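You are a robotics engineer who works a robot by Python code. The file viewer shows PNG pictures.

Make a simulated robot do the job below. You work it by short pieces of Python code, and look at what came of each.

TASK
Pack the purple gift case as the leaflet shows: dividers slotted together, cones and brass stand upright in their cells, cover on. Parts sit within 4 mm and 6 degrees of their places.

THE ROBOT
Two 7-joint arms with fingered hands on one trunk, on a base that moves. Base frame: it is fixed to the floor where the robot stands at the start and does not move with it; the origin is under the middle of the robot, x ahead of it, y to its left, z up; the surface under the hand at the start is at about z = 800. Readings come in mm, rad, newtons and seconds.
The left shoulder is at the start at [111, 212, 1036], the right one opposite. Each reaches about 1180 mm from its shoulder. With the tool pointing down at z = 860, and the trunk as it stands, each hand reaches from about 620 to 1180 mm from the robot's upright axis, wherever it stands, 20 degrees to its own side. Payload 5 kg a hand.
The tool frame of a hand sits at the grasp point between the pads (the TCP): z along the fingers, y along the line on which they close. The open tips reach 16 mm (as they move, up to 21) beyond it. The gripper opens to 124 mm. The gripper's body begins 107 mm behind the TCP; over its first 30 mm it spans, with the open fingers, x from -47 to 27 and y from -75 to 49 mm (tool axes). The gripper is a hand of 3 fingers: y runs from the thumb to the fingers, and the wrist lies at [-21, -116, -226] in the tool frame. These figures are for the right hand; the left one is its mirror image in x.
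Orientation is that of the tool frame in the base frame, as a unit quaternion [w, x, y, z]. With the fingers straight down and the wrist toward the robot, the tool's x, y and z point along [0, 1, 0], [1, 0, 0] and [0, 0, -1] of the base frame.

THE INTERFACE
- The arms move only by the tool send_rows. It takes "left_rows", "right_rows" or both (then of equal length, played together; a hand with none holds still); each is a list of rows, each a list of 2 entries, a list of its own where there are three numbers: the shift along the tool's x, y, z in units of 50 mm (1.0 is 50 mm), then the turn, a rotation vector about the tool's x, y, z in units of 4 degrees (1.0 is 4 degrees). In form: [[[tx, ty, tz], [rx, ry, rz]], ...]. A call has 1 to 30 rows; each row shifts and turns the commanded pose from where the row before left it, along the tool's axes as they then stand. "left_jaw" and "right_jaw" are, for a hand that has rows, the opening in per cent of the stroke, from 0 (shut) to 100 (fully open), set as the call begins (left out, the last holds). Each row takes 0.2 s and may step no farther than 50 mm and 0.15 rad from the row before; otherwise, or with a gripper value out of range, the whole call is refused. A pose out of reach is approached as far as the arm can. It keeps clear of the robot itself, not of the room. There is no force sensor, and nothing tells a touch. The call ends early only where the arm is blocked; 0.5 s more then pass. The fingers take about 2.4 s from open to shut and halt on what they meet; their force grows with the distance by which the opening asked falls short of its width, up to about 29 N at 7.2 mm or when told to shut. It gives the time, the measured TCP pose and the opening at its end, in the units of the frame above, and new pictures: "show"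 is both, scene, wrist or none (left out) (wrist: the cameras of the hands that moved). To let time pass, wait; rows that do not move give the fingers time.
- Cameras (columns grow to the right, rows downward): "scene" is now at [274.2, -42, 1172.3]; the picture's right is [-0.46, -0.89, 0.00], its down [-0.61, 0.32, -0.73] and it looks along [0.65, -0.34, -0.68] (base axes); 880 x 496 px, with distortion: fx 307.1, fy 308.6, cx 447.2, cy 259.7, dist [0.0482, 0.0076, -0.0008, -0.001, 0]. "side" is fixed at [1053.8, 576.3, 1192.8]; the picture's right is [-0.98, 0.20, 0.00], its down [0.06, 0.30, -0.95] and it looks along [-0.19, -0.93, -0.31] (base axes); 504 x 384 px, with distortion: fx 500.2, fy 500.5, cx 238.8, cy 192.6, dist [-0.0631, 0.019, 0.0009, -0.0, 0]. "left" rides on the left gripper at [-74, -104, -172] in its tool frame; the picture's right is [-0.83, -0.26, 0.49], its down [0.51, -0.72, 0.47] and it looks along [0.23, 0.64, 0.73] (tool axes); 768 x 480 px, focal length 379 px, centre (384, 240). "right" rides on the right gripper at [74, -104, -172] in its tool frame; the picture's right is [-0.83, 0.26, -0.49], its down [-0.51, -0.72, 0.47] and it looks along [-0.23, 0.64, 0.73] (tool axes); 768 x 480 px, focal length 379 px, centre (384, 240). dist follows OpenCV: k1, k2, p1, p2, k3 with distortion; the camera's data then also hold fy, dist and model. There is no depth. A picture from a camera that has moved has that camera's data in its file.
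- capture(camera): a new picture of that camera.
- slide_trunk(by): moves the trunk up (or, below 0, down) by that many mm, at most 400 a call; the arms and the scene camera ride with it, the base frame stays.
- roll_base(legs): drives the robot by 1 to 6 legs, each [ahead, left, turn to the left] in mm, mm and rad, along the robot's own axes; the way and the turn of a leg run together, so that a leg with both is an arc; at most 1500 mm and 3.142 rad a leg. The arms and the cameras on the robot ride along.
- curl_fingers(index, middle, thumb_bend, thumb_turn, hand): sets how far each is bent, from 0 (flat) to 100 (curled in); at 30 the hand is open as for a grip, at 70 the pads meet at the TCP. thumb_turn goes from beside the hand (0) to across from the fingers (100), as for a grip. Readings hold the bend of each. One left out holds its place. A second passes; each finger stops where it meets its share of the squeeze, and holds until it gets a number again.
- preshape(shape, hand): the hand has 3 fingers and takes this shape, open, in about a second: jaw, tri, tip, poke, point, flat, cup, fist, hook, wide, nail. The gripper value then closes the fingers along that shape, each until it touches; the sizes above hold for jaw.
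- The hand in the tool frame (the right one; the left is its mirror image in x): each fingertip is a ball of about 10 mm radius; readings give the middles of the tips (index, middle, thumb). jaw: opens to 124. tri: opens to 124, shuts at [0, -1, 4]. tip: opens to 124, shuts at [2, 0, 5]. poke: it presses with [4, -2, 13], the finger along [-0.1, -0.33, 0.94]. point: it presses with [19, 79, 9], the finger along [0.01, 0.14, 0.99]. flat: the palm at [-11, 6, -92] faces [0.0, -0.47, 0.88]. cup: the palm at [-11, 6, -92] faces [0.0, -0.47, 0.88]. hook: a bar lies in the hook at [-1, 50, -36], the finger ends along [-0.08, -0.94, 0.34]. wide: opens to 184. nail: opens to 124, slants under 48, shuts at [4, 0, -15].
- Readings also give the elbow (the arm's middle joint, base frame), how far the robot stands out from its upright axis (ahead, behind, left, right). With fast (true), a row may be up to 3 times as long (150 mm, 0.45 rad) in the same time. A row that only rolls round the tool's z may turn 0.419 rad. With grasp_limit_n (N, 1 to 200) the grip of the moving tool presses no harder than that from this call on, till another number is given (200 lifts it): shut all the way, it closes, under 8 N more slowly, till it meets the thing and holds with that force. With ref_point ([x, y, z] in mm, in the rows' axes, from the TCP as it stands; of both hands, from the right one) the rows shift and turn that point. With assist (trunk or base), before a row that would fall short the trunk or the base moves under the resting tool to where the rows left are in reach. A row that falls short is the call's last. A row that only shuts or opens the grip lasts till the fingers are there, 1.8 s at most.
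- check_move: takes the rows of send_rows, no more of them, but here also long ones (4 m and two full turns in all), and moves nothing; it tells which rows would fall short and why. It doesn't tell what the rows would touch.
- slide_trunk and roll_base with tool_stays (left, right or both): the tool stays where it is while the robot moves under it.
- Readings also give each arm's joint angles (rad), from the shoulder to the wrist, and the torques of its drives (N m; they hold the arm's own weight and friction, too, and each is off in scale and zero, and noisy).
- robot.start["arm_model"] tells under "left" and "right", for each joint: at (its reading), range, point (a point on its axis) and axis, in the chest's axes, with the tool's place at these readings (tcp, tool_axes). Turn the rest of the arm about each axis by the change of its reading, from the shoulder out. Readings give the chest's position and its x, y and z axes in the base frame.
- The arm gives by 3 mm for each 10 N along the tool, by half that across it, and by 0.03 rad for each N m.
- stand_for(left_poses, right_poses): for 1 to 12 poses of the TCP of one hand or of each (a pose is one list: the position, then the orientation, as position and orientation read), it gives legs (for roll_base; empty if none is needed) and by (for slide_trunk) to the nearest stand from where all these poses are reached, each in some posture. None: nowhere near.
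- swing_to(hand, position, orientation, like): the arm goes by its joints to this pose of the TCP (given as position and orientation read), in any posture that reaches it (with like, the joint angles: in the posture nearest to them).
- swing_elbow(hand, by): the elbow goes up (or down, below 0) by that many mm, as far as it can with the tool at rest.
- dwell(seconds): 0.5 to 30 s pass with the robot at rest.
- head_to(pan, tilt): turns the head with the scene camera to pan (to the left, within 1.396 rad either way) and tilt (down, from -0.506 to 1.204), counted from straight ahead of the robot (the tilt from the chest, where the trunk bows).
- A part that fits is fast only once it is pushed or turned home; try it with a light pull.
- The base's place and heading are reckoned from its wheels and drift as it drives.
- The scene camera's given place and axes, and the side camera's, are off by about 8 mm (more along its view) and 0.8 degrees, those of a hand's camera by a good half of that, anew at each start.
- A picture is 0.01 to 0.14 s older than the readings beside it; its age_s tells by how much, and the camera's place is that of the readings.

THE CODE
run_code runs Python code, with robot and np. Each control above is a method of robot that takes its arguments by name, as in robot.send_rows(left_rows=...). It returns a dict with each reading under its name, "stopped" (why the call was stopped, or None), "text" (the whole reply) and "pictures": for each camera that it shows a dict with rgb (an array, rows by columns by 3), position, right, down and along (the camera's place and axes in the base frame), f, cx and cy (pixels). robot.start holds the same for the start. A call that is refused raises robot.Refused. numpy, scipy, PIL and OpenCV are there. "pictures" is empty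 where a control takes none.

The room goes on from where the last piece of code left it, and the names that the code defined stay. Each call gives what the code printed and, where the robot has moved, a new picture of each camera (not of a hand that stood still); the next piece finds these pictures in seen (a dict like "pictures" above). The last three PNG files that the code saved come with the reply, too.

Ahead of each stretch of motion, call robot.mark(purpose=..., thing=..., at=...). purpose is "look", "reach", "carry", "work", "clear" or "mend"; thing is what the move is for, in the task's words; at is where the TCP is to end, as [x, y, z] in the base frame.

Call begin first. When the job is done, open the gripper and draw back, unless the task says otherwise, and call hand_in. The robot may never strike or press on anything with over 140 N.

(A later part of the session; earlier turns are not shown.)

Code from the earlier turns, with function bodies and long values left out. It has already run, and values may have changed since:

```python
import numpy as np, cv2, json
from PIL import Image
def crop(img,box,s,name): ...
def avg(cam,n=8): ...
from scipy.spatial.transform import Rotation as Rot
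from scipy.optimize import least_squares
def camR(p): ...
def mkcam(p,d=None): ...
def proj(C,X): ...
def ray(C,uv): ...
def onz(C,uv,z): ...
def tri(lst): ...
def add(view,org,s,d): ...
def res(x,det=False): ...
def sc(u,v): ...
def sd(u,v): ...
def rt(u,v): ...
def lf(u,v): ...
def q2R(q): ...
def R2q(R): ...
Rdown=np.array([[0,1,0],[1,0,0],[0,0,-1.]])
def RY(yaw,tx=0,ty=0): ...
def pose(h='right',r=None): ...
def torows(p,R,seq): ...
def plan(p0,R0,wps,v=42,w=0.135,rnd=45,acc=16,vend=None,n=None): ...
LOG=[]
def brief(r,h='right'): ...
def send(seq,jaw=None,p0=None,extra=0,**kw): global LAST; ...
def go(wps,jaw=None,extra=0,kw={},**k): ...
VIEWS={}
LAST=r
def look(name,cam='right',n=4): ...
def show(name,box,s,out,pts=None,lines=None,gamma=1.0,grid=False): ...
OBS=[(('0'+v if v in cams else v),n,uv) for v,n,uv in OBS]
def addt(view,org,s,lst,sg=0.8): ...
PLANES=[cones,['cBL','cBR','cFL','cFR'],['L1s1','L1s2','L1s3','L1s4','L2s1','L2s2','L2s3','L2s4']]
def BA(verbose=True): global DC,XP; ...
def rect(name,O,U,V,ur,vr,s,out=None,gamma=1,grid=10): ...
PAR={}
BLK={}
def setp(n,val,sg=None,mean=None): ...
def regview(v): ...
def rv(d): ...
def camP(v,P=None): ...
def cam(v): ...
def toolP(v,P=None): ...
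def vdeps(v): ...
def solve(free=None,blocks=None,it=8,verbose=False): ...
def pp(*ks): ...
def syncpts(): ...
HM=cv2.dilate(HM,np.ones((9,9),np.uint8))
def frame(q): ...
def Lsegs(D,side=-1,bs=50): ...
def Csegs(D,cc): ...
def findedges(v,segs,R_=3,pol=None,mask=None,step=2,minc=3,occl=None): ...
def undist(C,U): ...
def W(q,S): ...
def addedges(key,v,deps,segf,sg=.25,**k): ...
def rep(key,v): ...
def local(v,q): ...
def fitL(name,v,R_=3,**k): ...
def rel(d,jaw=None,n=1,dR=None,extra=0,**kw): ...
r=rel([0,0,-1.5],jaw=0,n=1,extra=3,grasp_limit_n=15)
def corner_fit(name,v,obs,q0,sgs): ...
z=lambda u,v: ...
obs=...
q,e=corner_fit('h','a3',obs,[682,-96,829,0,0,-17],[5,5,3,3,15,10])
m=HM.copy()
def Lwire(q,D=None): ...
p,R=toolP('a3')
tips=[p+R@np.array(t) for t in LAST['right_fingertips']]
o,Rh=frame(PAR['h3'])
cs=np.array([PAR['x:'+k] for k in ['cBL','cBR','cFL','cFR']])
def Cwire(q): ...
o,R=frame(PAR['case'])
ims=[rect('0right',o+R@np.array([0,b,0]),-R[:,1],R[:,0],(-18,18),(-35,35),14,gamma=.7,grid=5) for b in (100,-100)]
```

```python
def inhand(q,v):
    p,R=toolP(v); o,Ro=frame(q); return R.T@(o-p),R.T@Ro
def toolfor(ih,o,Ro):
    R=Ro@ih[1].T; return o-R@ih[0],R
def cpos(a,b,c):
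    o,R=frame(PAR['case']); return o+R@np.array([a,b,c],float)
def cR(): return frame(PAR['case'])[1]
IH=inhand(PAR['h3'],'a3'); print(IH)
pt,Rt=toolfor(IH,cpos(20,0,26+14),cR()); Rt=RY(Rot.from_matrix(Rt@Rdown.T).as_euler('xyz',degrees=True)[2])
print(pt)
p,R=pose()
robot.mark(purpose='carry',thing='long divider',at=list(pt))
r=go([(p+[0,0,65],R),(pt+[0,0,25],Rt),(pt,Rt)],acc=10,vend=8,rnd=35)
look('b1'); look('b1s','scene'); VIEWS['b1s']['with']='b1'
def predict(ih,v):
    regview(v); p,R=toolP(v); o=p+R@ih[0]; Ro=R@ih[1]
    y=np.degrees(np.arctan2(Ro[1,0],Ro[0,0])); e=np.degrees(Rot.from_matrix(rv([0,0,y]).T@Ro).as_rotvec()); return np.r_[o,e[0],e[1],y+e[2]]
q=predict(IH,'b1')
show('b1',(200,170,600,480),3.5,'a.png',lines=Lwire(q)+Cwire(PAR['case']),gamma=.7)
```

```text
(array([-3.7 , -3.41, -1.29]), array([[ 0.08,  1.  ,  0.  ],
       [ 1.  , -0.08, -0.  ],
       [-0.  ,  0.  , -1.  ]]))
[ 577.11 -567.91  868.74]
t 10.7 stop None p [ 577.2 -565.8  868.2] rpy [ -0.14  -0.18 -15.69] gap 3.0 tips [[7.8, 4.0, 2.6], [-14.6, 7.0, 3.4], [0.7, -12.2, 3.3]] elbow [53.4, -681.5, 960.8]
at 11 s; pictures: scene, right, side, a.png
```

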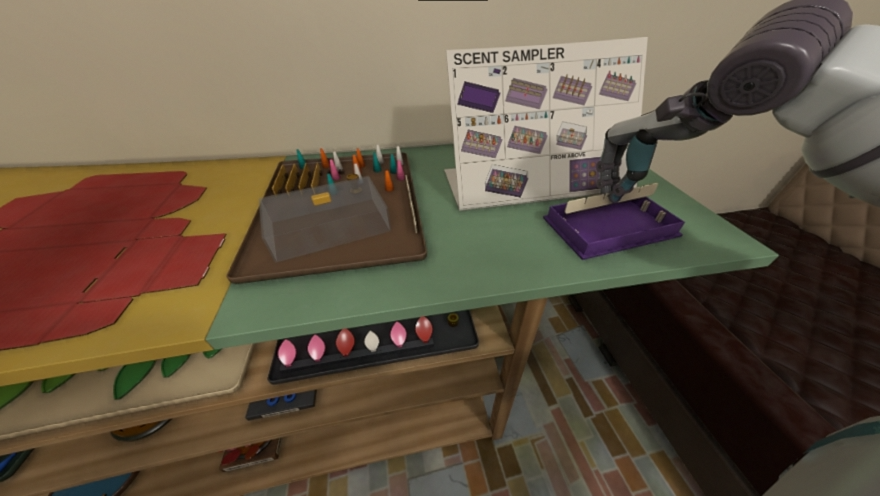

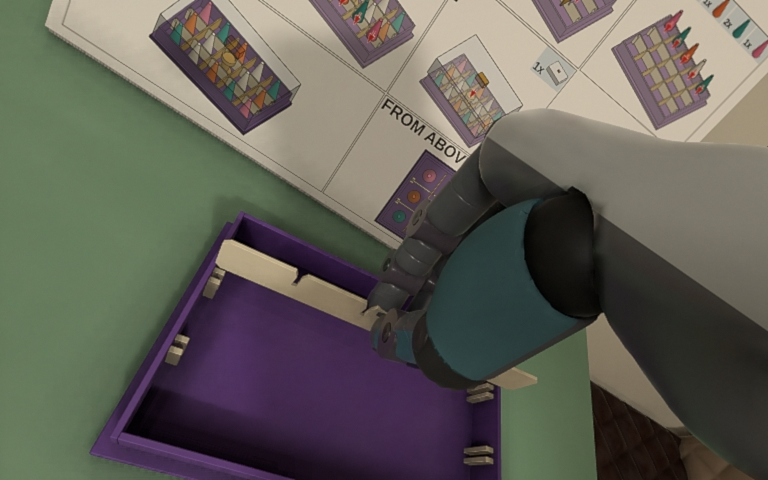

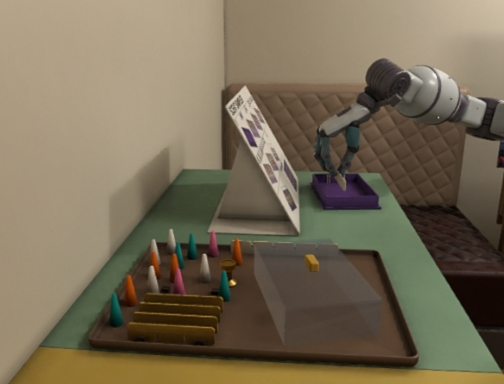

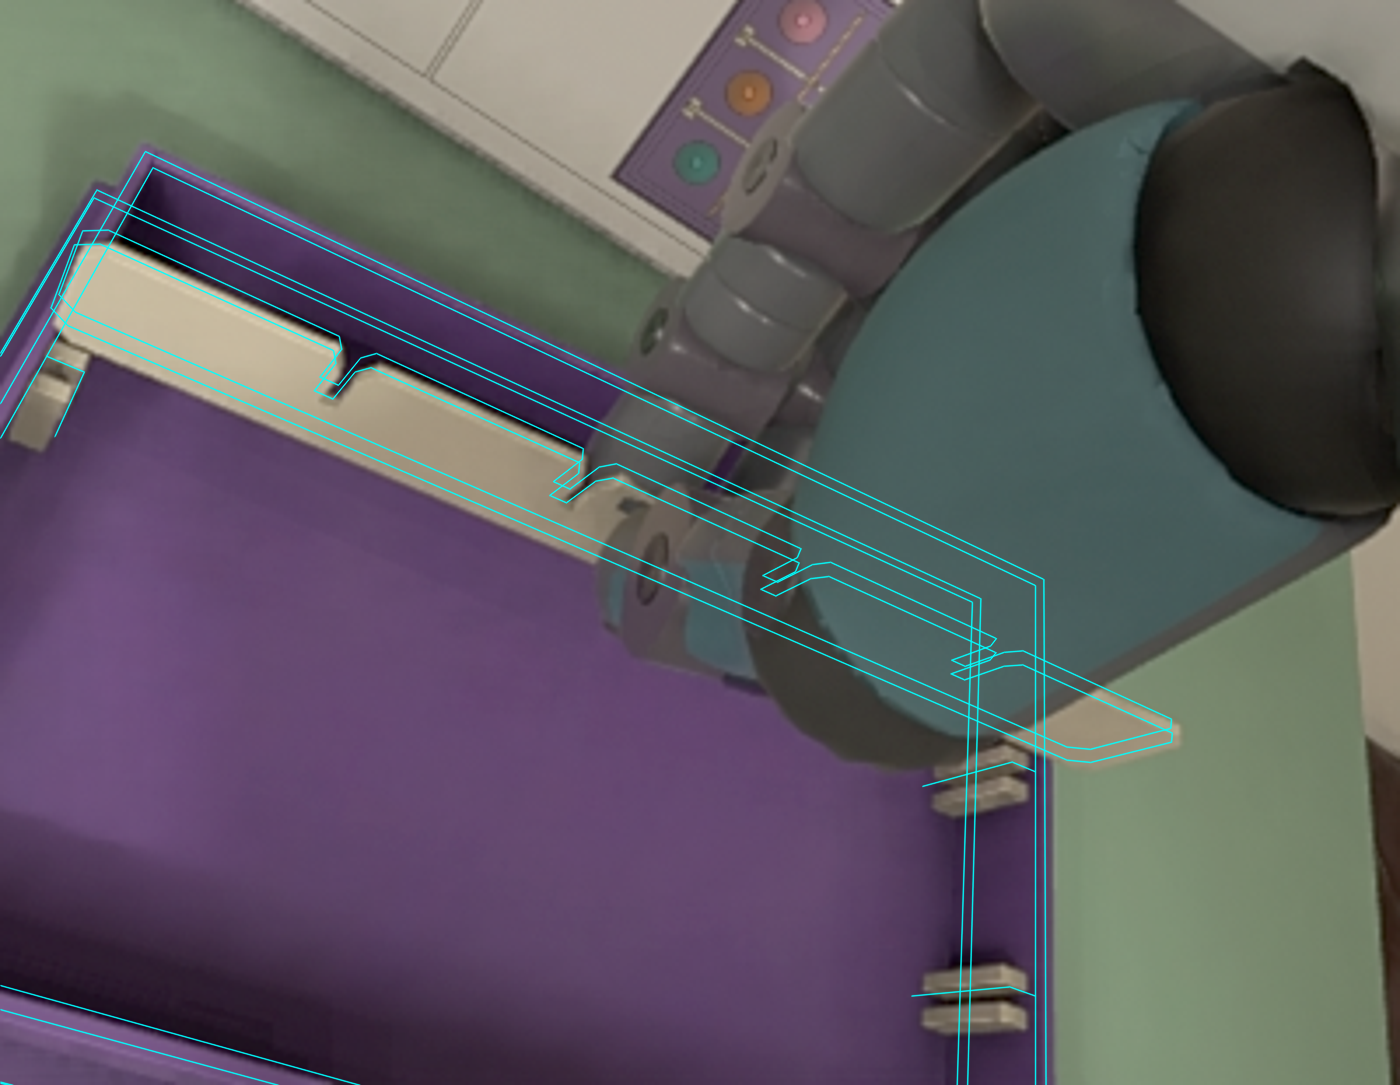

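```python
PUR=(0.4,-1,0.7)
def Cpol(cc):
    Wd,L,t,H,FW,FL,ft,pi=PAR['Cdim']; pol=[]
    for sg in (1,-1):
        o=[];fl=[]
        for k,(hw,hf) in enumerate([(Wd/2,FW/2),(L/2,FL/2)]):
            d=cc[k]*sg-hw; vis=(hf-hw)+d*H/cc[2]   # flange width that shows beyond the rim
            o.append(PUR if vis<-1 else (1 if vis>4 else None)); fl.append(PUR if vis>2 else None)
        pol+=o+[1,1]+fl
    return pol
def polymask(v,polys,base=None,dil=7):
    V=VIEWS[v]; h,w=V['p']['rgb'].shape[:2]; m=np.zeros((h,w),np.uint8); C=cam(v)
    for X in polys:
        u=proj(C,np.array(X).reshape(-1,3)); cv2.fillConvexPoly(m,cv2.convexHull(np.int32(np.clip(u,-5000,5000))),1)
    m=cv2.dilate(m,np.ones((dil,dil),np.uint8))
    if base is None and V['cam']=='right': base=V.get('mask',HM)
    return m if base is None else m|base
def fitC(v,name='case',R_=3,mask=None,skip=()):
    cc=local(v,PAR[name]); pol=[None if i in skip else a for i,a in enumerate(Cpol(cc))]
    addedges(name,v,[name,'Cdim'],lambda P:W(P[name],Csegs(P['Cdim'],cc)),R_=R_,pol=pol,mask=mask,minc=2.5)
m0=np.zeros((480,768),np.uint8); cv2.fillPoly(m0,[np.array([(325,480),(325,440),(355,388),(380,380),(400,360),(768,200),(768,480),(440,480),(426,440),(405,480)])],1); VIEWS['0right']['mask']=m0
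for k in ['cBL','cBR','cFL','cFR','fBL','fFL']:
    for b in [b for b in BLK if b[0]=='pt' and b[2]==k]: BLK.pop(b)
OBS=[o for o in OBS if o[1] not in ['cBL','cBR','cFL','cFR','fBL','fFL']]; PLANES.pop(1); [BLK.pop(('plane','',j),None) for j in range(3)]; syncpts()
setp('hb1',q+[-1.5,0,0,0,0,0],[3,3,1.5,1,4,3])
for R_ in (4,2.5,2):
    fitC('b1',R_=R_,mask=polymask('b1',[Lwire(PAR['hb1'])]))
    for v in ['0right','0scene','0side']: fitC(v,R_=2,skip=(2,3,8,9,1,6) if v!='0right' else ())
    fitL('hb1','b1',R_)
    solve(blocks=lambda k:k[0]!='h3')
for v in ['b1','0right','0scene','0side']: rep('case',v)
rep('hb1','b1')
pp('case','Cdim','Ldim','hb1','v:b1','cam:right')
def incase(q,nm='case'):
    o,R=frame(PAR[nm]); o2,R2=frame(q); return np.r_[R.T@(o2-o),np.degrees(Rot.from_matrix(R.T@R2).as_rotvec())]
print(incase(PAR['hb1']))
show('b1',(80,195,560,480),3,'a.png',lines=Lwire(PAR['hb1'])+Cwire(PAR['case']),gamma=.7)
o,R=frame(PAR['case'])
ims=[rect('b1',o+R@np.array([0,b,-2]),-R[:,1],R[:,0],(-18,18),(-35,35),14,gamma=.7,grid=5) for b in (100,-100)]
Image.fromarray(np.hstack(ims)).save('c.png')
```

```text
case b1 0:0.04~0.05(63) 2:0.06~0.06(61) 3:0.06~0.11(96) 5:0.02~0.11(129) 6:-0.06~0.04(53) 7:-0.21~0.23(41) 8:-0.09~0.05(63) 9:-0.26~0.03(40) 10:0.00~0.05(28)
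case 0right 0:0.19~0.07(49) 1:-0.02~0.10(71) 2:0.16~0.09(47) 3:0.14~0.09(69) 5:-0.02~0.20(75) 6:0.17~0.04(25) 7:0.02~0.06(17) 8:0.18~0.05(27) 9:0.03~0.04(18) 10:0.03~0.16(21)
case 0scene 0:0.07~0.19(42) 5:0.06~0.11(27) 7:-0.01~0.15(28) 10:0.04~0.16(50)
case 0side 0:-0.22~0.18(12) 4:0.21~0.26(14) 5:-0.08~0.12(27) 7:-0.23~0.33(21)
hb1 b1 0:-0.08~0.09(4) 3:0.08~0.04(30) 4:-0.05~0.05(34) 5:-0.02~0.08(66) 6:0.03~0.12(7) 7:-0.01~0.02(9)
case [ 552.3  -566.21  832.62    0.04   -0.    -10.49] ± [0.62 0.7  0.86 0.05 0.05 0.1 ]
Cdim [125.85 205.78   2.91  26.16 137.91 217.42   3.01  40.  ] ± [0.3  0.55 0.03 0.77 0.39 0.53 0.77 0.15]
Ldim [199.42  25.47   2.44  40.     3.     5.8   13.     3.  ] ± [0.39 0.26 0.15 0.15 0.4  0.5  1.   0.5 ]
hb1 [ 571.85 -569.39  869.35   -0.3     1.51  -10.61] ± [0.7  0.65 0.86 0.38 0.3  0.24]
v:b1 [ 0.11 -0.19 -0.33 -0.01  0.07  0.01] ± [0.45 0.45 0.39 0.12 0.12 0.11]
cam:right [-2.76  3.45  3.44 -0.14 -0.03  0.12] ± [0.52 0.53 0.88 0.11 0.11 0.11]
[19.8   0.47 36.73 -0.34  1.51 -0.12]
at 11 s; pictures: a.png, c.png
```

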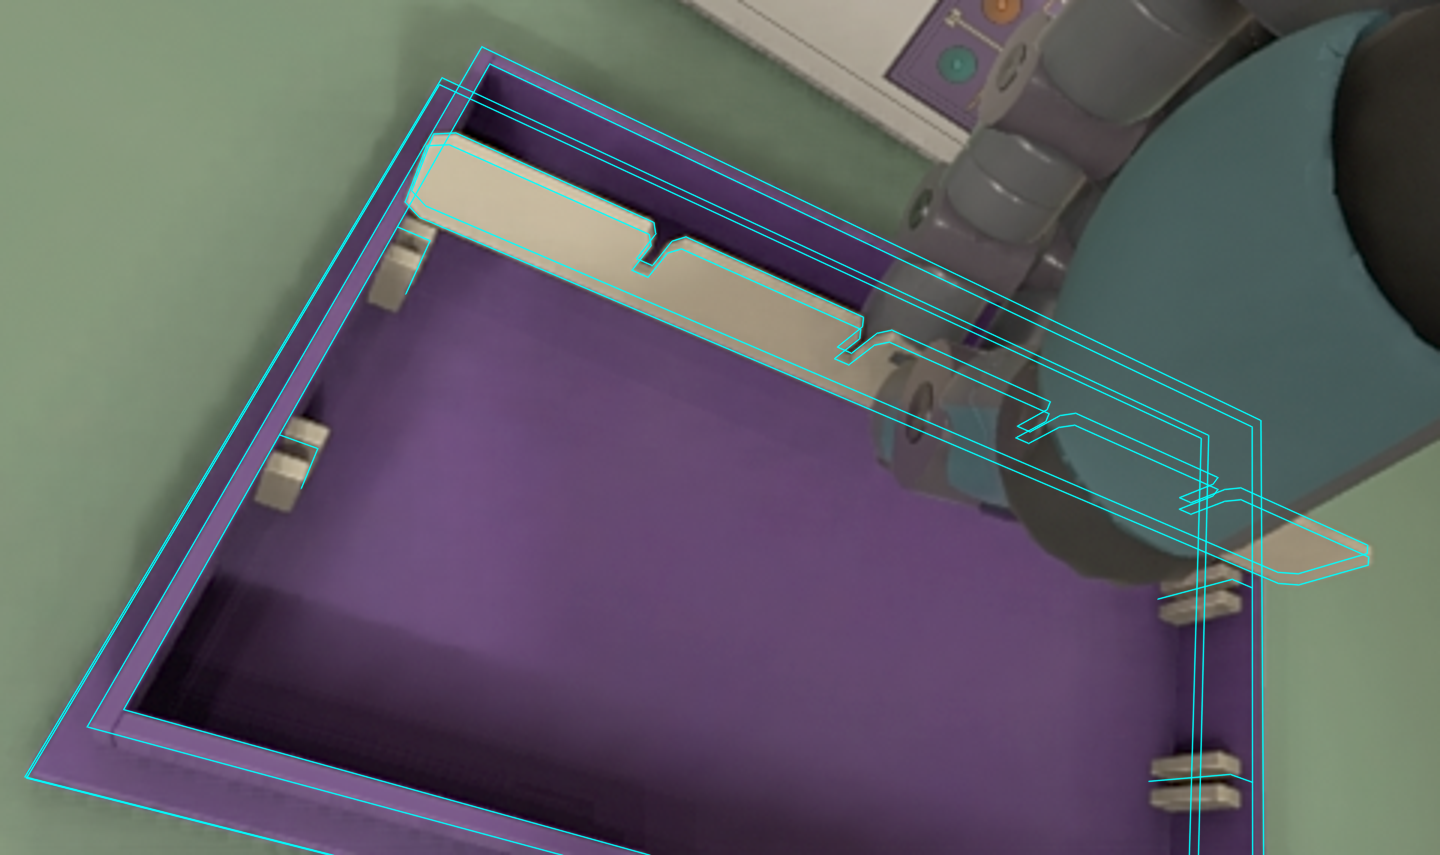

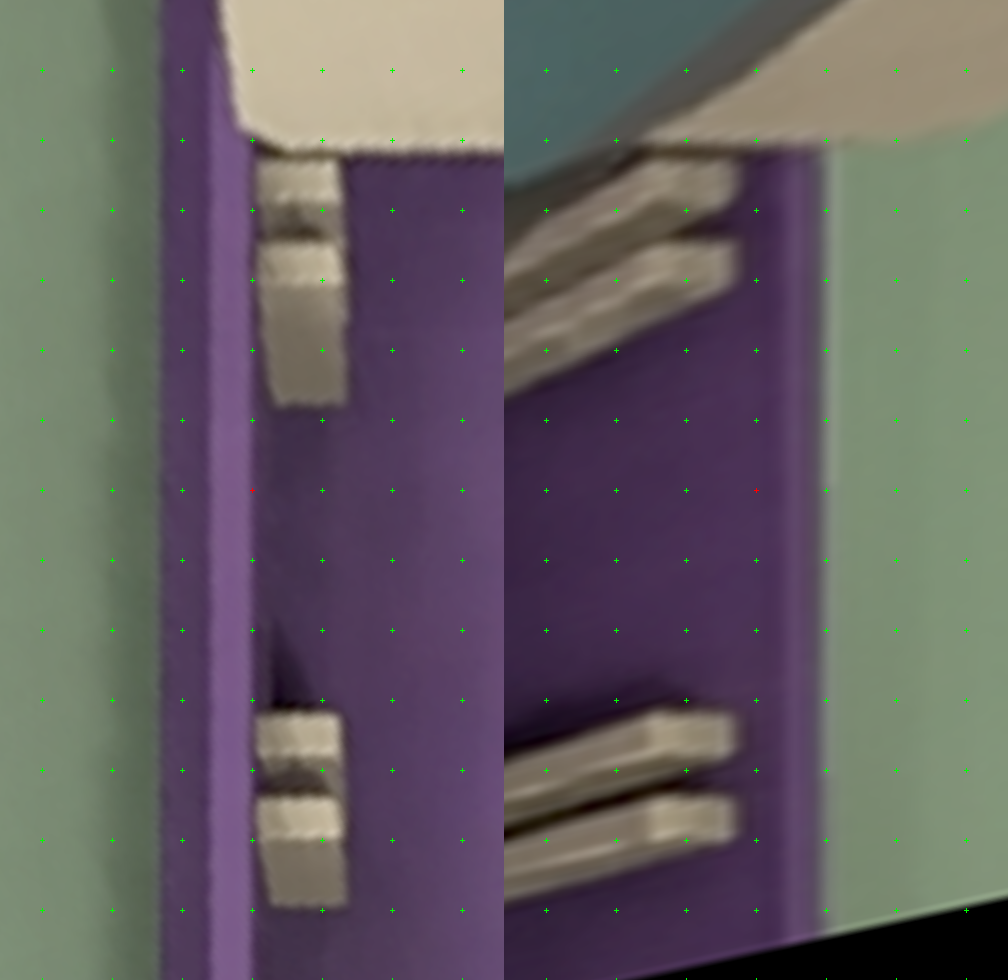

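```python
def moveobj(q,v,o2,R2,n=4,jaw=None,extra=0,**kw):
    ih=inhand(q,v); p,R=toolP(v); p2,R2t=toolfor(ih,o2,R2); d=Rot.from_matrix(R2t@R.T).as_rotvec()
    f=np.arange(1,n+1)/n
    if n>2: f=(1-np.cos(np.pi*f))/2
    return send([(p+(p2-p)*a,Rot.from_rotvec(d*a).as_matrix()@R) for a in f],jaw,p0=(p,R),extra=extra,**kw),ih
def measL(v,ih,others=(),sgs=(1.5,1.5,1,1,2,1.5),case='case'):
    look(v); q=predict(ih,v); nm='h'+v; setp(nm,q,sgs)
    for R_ in (4,2.5,2):
        fitC(v,case,R_=R_,mask=polymask(v,[Lwire(PAR[nm])]+[Lwire(o) for o in others]))
        fitL(nm,v,R_)
        solve(free=[nm,'v:'+v])
    rep(case,v); rep(nm,v); pp('v:'+v); print('in case',incase(PAR[nm],case),'inhand',inhand(PAR[nm],v)[0])
    return PAR[nm]
robot.mark(purpose='carry',thing='long divider',at=list(cpos(24,0,26)))
r,IH=moveobj(PAR['hb1'],'b1',cpos(20,0,27),cR(),n=3)
q=measL('b2',IH)
show('b2',(80,170,560,480),3,'a.png',lines=Lwire(q)+Cwire(PAR['case'])[:2],gamma=.7)
```

```text
t 11.6 stop None p [ 575.8 -566.1  859.1] rpy [  0.53  -1.56 -15.12] gap 3.0 tips [[7.8, 4.0, 2.6], [-14.6, 7.0, 3.4], [0.7, -12.2, 3.3]] elbow [45.1, -678.9, 958.9]
case b2 0:0.06~0.09(62) 2:0.02~0.09(61) 3:0.03~0.07(99) 5:-0.00~0.18(132) 6:-0.06~0.05(55) 7:-0.17~0.08(40) 8:-0.10~0.07(65) 9:-0.13~0.15(39) 10:0.01~0.10(26)
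hb2 b2 0:-0.05~0.06(4) 3:0.05~0.04(30) 4:-0.02~0.05(34) 5:-0.03~0.08(66) 6:-0.00~0.07(7) 7:0.01~0.02(9)
v:b2 [-0.09  1.19 -0.39 -0.1   0.25 -0.12] ± [0.05 0.05 0.05 0.05 0.05 0.03]
in case [19.9  -0.18 28.61  0.03  0.16  0.2 ] inhand [-5.94 -2.33 -2.62]
at 12 s; pictures: scene, right, side, a.png
```

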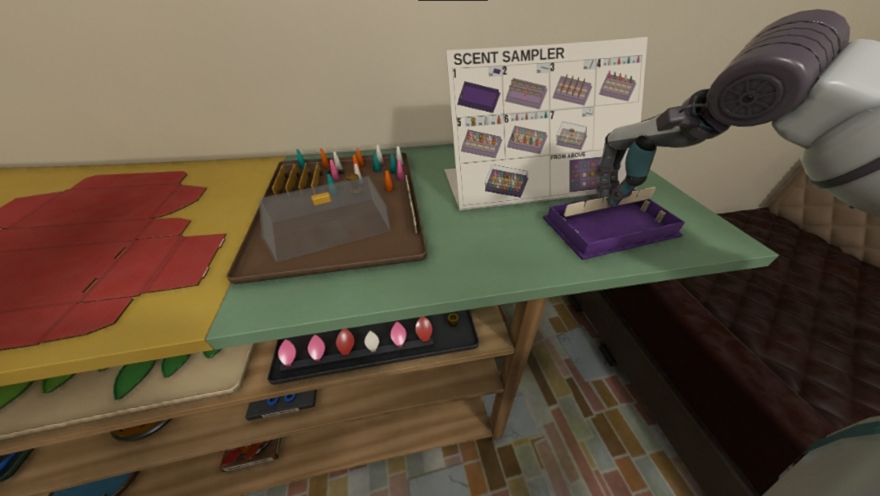

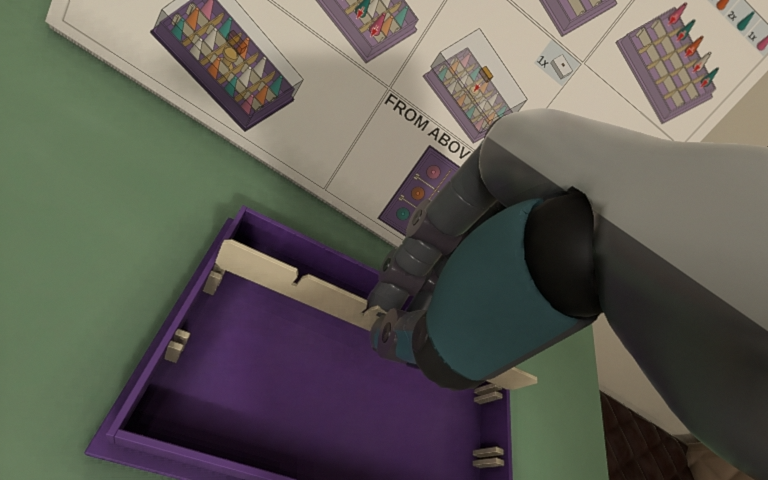

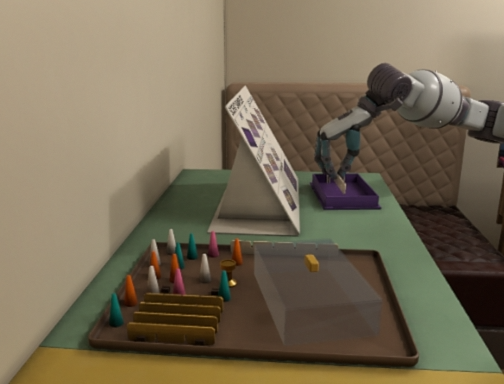

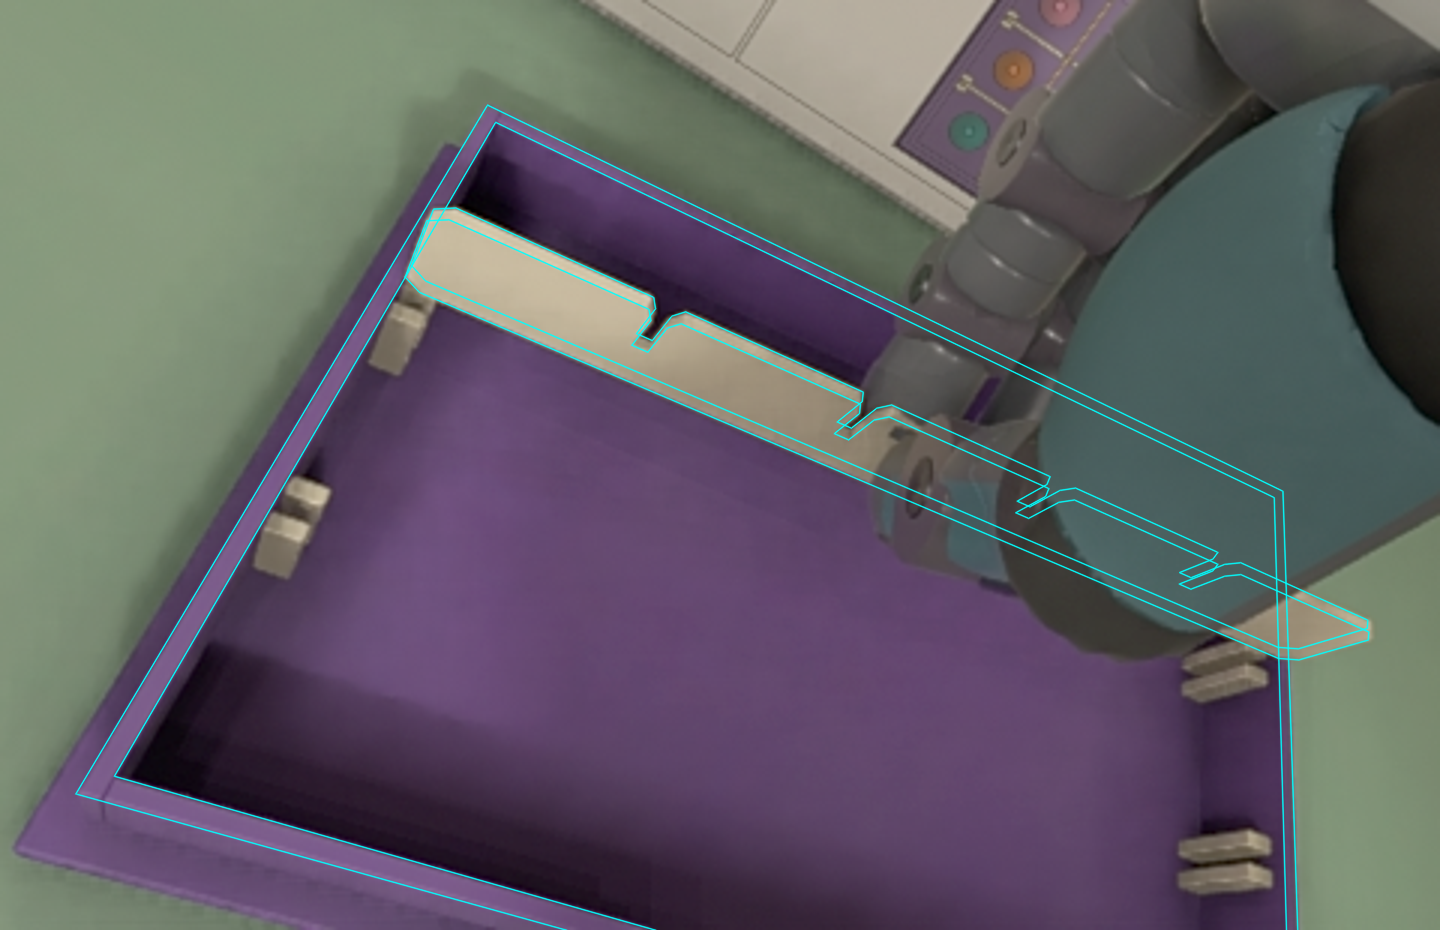

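```python
robot.mark(purpose='work',thing='long divider',at=list(cpos(24,0,-6)))
r,IH=moveobj(PAR['hb2'],'b2',cpos(20,0,14),cR(),n=5)
q=measL('b3',IH)
show('b3',(60,160,560,480),3,'a.png',lines=Lwire(q)+Cwire(PAR['case'])[:2],gamma=.7)
```

```text
t 12.9 stop None p [ 574.4 -565.7  843.5] rpy [  0.64  -1.63 -15.86] gap 2.6 tips [[7.8, 4.0, 2.6], [-16.9, 7.3, 4.6], [0.7, -12.2, 3.3]] elbow [42.5, -678.6, 953.4]
case b3 0:0.02~0.06(62) 2:0.04~0.09(61) 3:0.03~0.09(106) 5:0.01~0.20(138) 6:-0.10~0.06(62) 7:-0.12~0.15(42) 8:-0.13~0.06(73) 9:-0.11~0.15(41) 10:0.00~0.08(30)
hb3 b3 3:-0.06~0.04(30) 4:0.03~0.04(34) 5:-0.02~0.04(67) 6:0.04~0.13(8) 7:-0.08~0.09(7)
v:b3 [ 0.47  0.99 -0.17  0.09  0.01  0.06] ± [0.05 0.04 0.05 0.05 0.05 0.03]
in case [20.26 -0.93 12.16  3.79  0.81 -0.29] inhand [-6.64 -1.02 -1.56]
at 13 s; pictures: scene, right, side, a.png
```

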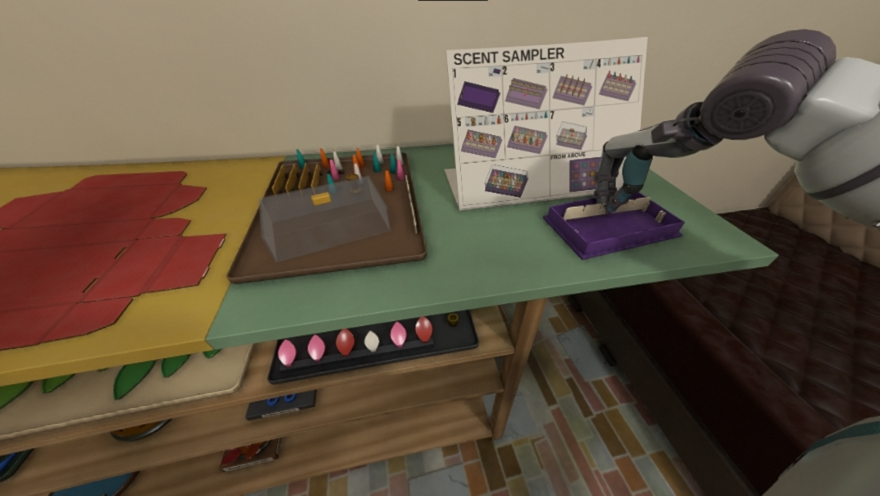

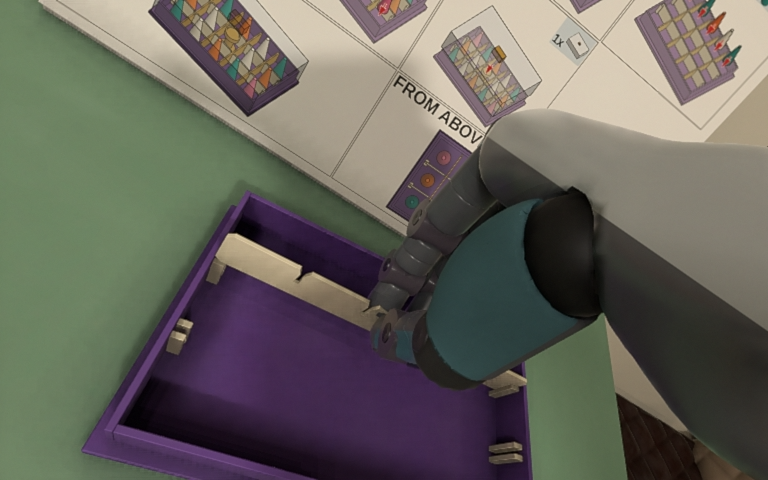

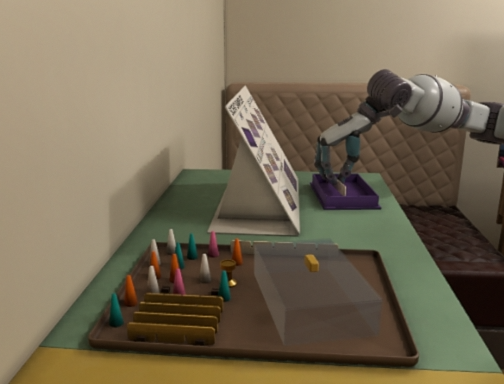

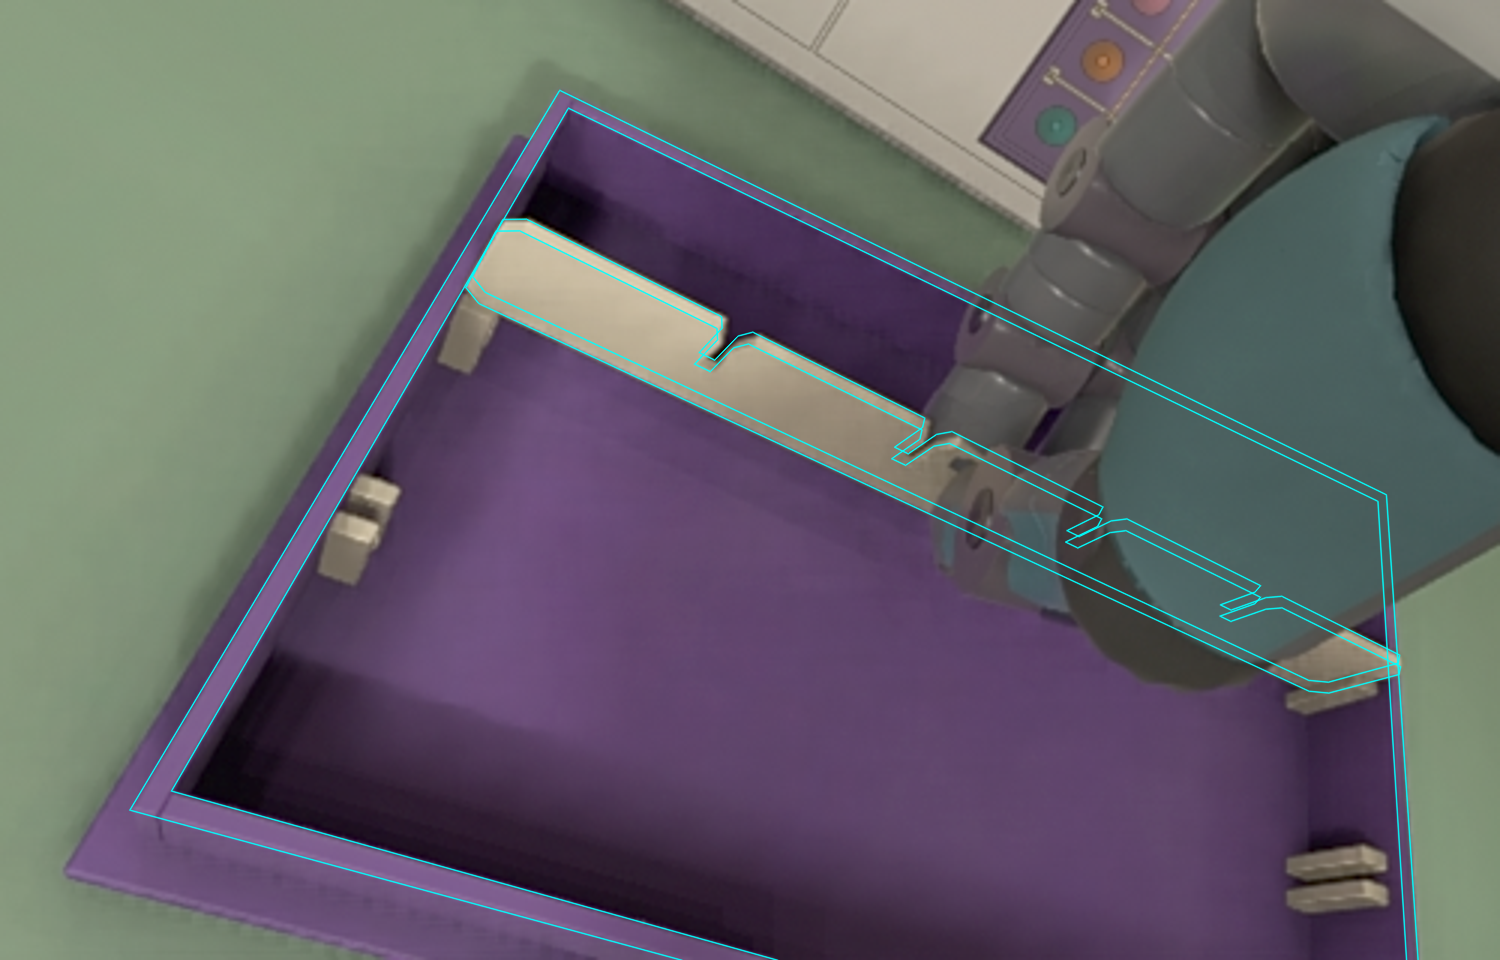

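```python
def Gwire(q,gz=-4,gap=3.0,w=3.0,pr=6):
    o,R=frame(q); out=[]; H=29.6
    for a in (-20,20):
        for b in (-1,1):
            for s in (-1,1):
                a0,a1=a+s*gap/2,a+s*(gap/2+w)
                out.append([o+R@np.array(x) for x in [(a0,b*100,gz),(a1,b*100,gz),(a1,b*(100-pr),gz),(a0,b*(100-pr),gz),(a0,b*100,gz)]])
    return out
def zoom(v,X,half,s,lines=None,gamma=.7,pts=None):
    u=proj(cam(v),X); box=(int(u[0]-half),int(u[1]-half),int(u[0]-half)+2*half,int(u[1]-half)+2*half); show(v,box,s,'/tmp/z.png',lines=lines,gamma=gamma,pts=pts); return np.array(Image.open('/tmp/z.png'))
rows=[]
for L in (None,Gwire(PAR['case'])+Lwire(q)):
    rows.append(np.hstack([zoom('b3',cpos(a,b,-6),24,8,L) for a,b in [(20,97),(-20,97),(20,-97),(-20,-97)]]))
Image.fromarray(np.vstack(rows)).save('a.png')
print(LOG[-2]['right_joint torques'],LOG[-1]['right_joint torques'])
```

```text
[8.71, 23.06, 16.62, 3.58, -0.67, 1.52, -0.1] [7.12, 22.4, 15.64, 4.93, -0.45, 1.49, -0.09]
at 13 s; pictures: z.png, a.png
```

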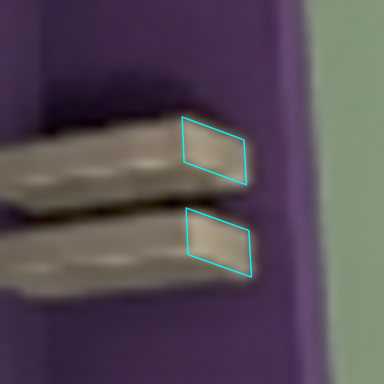

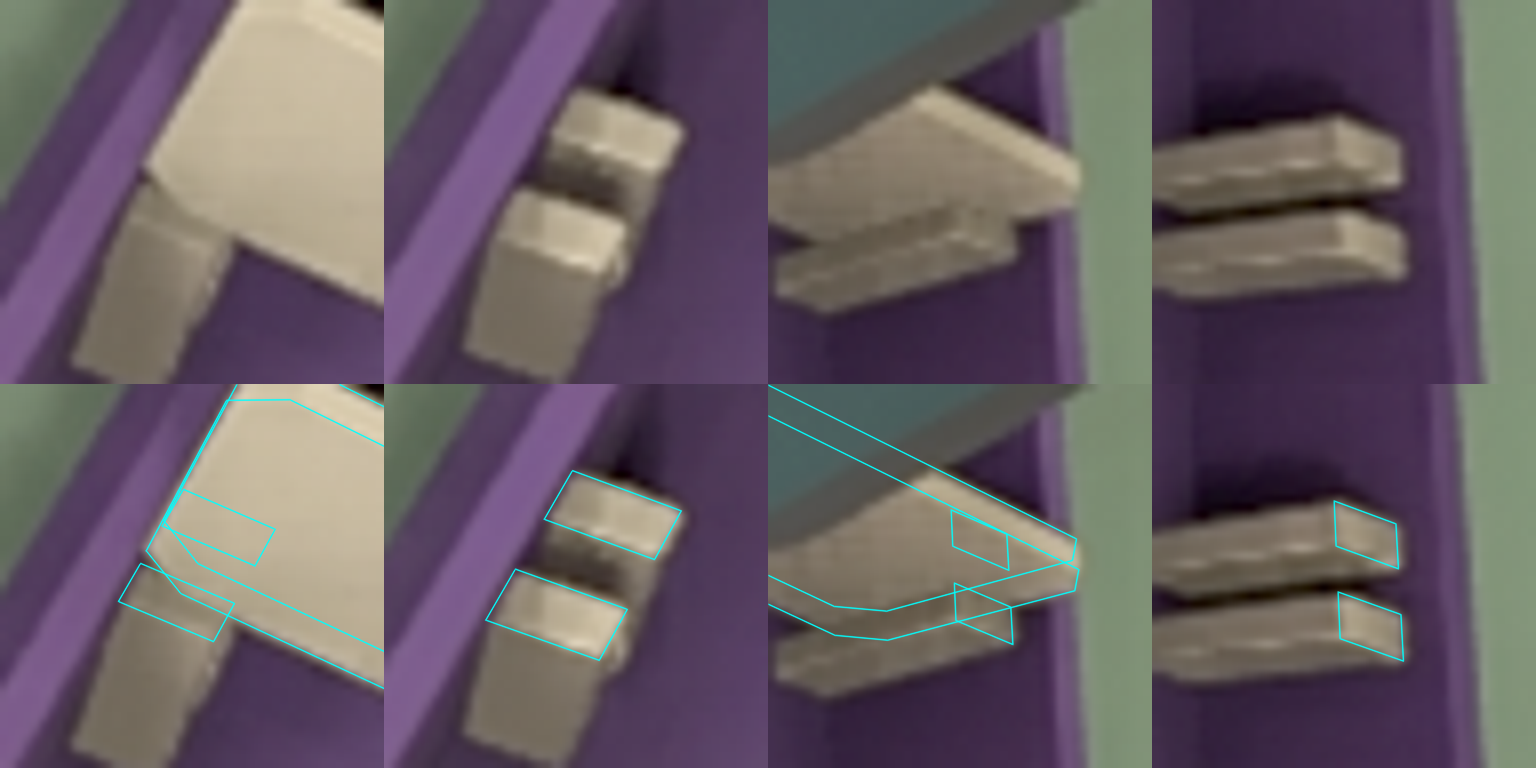

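```python
def moveobjs(q,v,lst,jaw=None,extra=0,**kw):
    ih=inhand(q,v); p,R=toolP(v)
    return send([toolfor(ih,cpos(*a[:3]),cR()@rv(a[3:])) for a in lst],jaw,p0=(p,R),extra=extra,**kw),ih
r,IH=moveobjs(PAR['hb3'],'b3',[(20.1,-.6,12,3,.4,.1),(20,-.3,10.5,2,.2,.15),(20,0,8,1,.1,.15),(20,0,5.5,.3,.1,.15),(20,0,4,0,.1,.15)])
q=measL('b4',IH,sgs=(1.5,1.5,1,2,2,1.5))
show('b4',(60,160,560,480),3,'a.png',lines=Lwire(q)+Cwire(PAR['case'])[:2],gamma=.7)
```

```text
t 14.4 stop None p [ 576.1 -564.4  842.5] rpy [ -2.99  -2.76 -14.97] gap 2.6 tips [[7.8, 4.0, 2.6], [-16.9, 7.3, 4.6], [-1.4, -11.6, 3.5]] elbow [42.3, -679.3, 954.6]
case b4 0:0.00~0.06(61) 1:-0.12~0.15(135) 2:0.04~0.07(60) 3:-0.01~0.17(108) 5:0.12~0.15(142) 6:-0.09~0.05(66) 7:0.01~0.06(48) 8:-0.13~0.15(76) 9:-0.06~0.12(40) 10:0.00~0.23(35)
hb4 b4 3:-0.06~0.05(28) 4:0.04~0.05(34) 5:-0.03~0.08(65) 6:0.00~0.10(9) 7:-0.05~0.22(5)
v:b4 [-0.97 -0.61 -0.25  0.03  0.08  0.  ] ± [0.04 0.03 0.05 0.04 0.04 0.03]
in case [19.36 -1.6  10.67  5.4  -0.74 -0.19] inhand [-7.21 -2.24 -0.77]
at 14 s; pictures: scene, right, side, a.png
```

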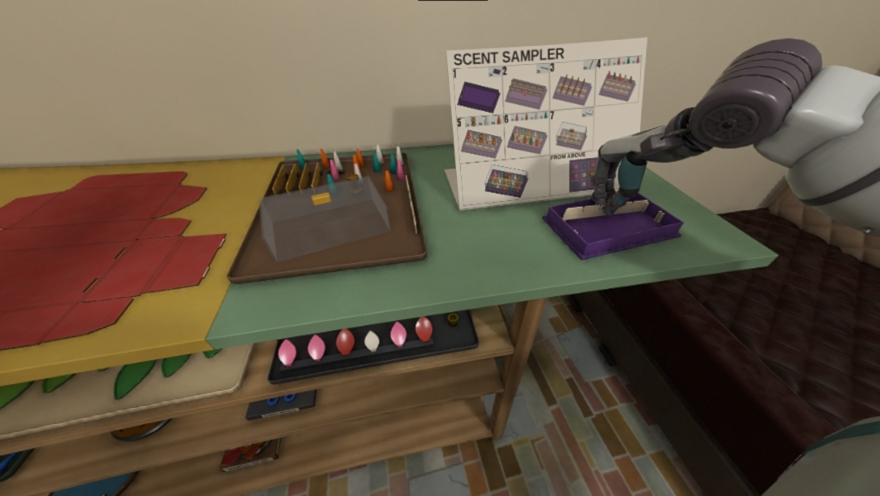

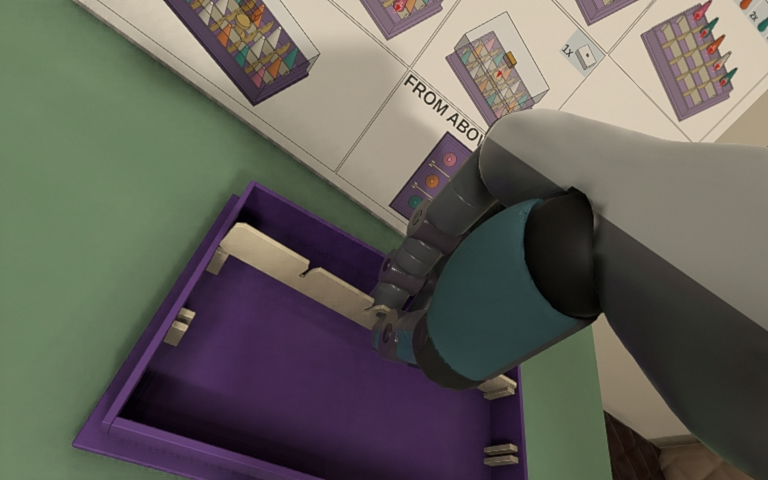

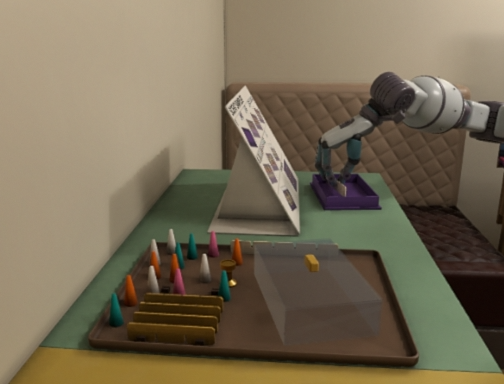

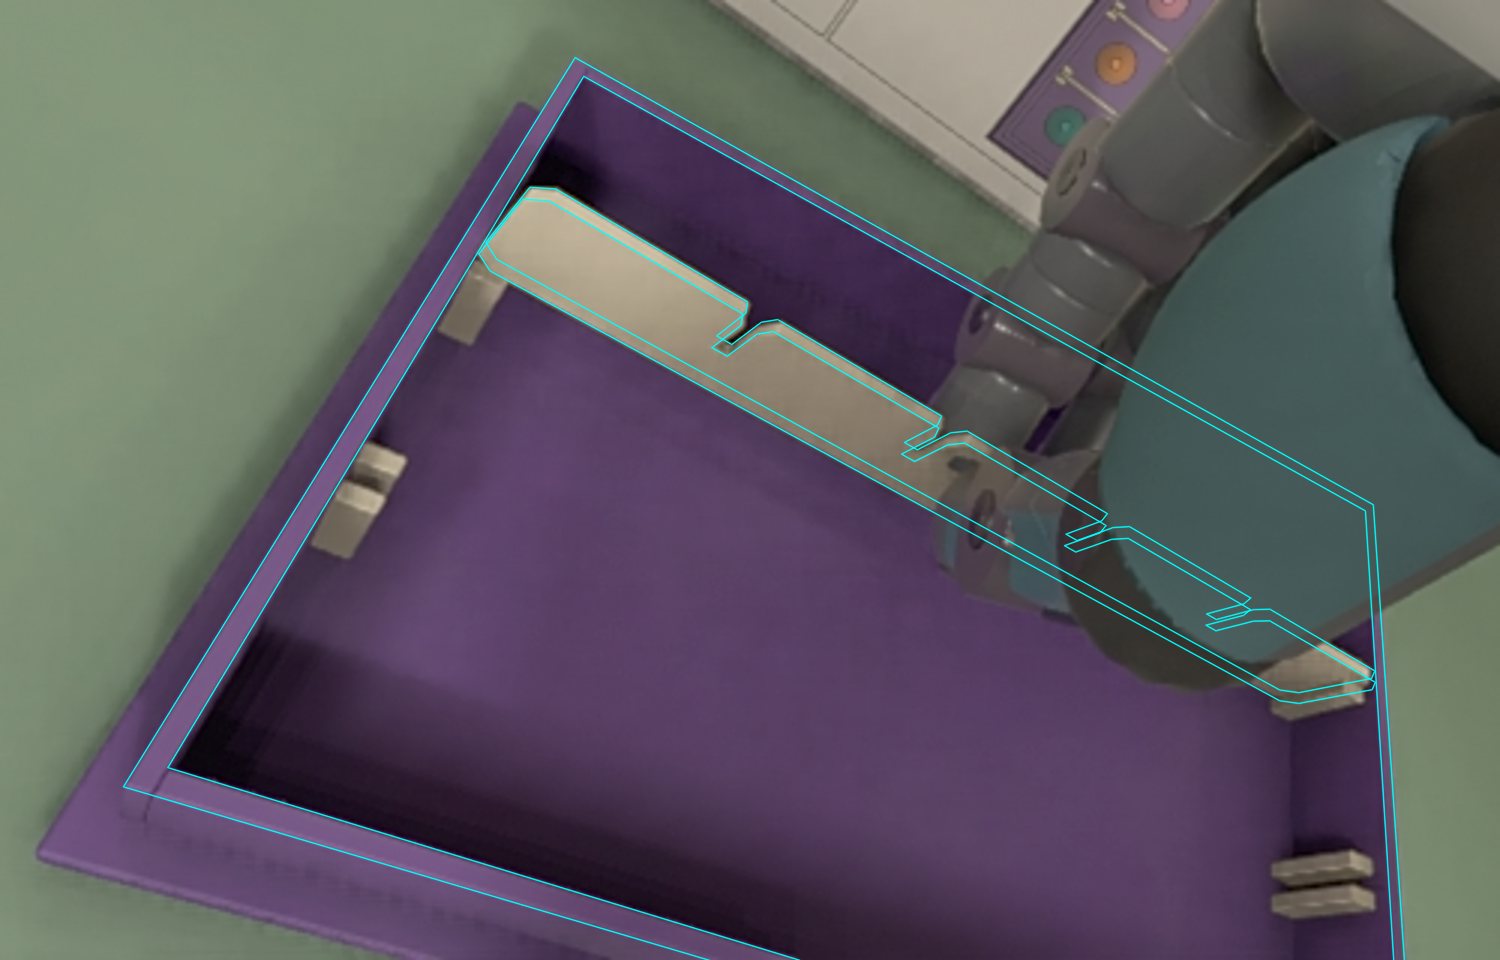

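```python
look('b4s','scene',10); look('b4d','side',10)
def zoom(v,X,half,s,lines=None,gamma=.7,pts=None):
    u=proj(cam(v),X); box=(int(u[0]-half),int(u[1]-half),int(u[0]-half)+2*half,int(u[1]-half)+2*half); return showa(v,box,s,lines=lines,gamma=gamma,pts=pts)
def showa(name,box,s,pts=None,lines=None,gamma=1.0):
    img=VIEWS[name]['p']['rgb']
    if gamma!=1: img=(255*(img/255.)**gamma).astype(np.uint8)
    im=np.array(Image.fromarray(img).crop(box).resize((int((box[2]-box[0])*s),int((box[3]-box[1])*s)),Image.BICUBIC))
    C=cam(name)
    def f(X): return (proj(C,X)-np.array(box[:2]))*s-0.5
    for X in (pts if pts is not None else []):
        u=f(X)
        if np.abs(u).max()<1e4: cv2.circle(im,tuple(int(a*16) for a in u),3*16,(0,255,0),1,cv2.LINE_AA,4)
    for l in (lines or []):
        u=f(np.array(l))
        if np.abs(u).max()<1e5: cv2.polylines(im,[np.int32(u*16)],False,(0,255,255),1,cv2.LINE_AA,4)
    return im
def save(im,n='a.png'): Image.fromarray(im).save(n)
for v in ['b4s','b4d']:
    regview(v)
    fitC(v,R_=2,skip=(2,3,8,9,1,6),mask=polymask(v,[Lwire(q)],dil=3))
solve(free=['v:b4s']); rep('case','b4s'); rep('case','b4d')
rows=[]
for L in (None,Gwire(PAR['case'])+Lwire(q)+Cwire(PAR['case'])[:2]):
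    rows.append(np.hstack([zoom('b4',cpos(20,95,-6),20,10,L),zoom('b4',cpos(20,-95,-6),20,10,L),zoom('b4s',cpos(20,90,0),10,20,L),zoom('b4d',cpos(20,100,5),10,20,L)]))
save(np.vstack(rows))
print(LOG[-1]['right_joint torques'])
```

```text
case b4s 0:0.05~0.21(21) 5:0.08~0.24(27) 7:0.05~0.10(26) 10:0.07~0.22(50)
case b4d 0:0.78~0.94(4) 4:-0.18~0.30(14) 5:0.04~0.07(27) 7:-0.03~0.28(11)
[3.02, 20.59, 10.29, 5.01, 0.41, 0.7, -0.11]
at 14 s; pictures: a.png
```

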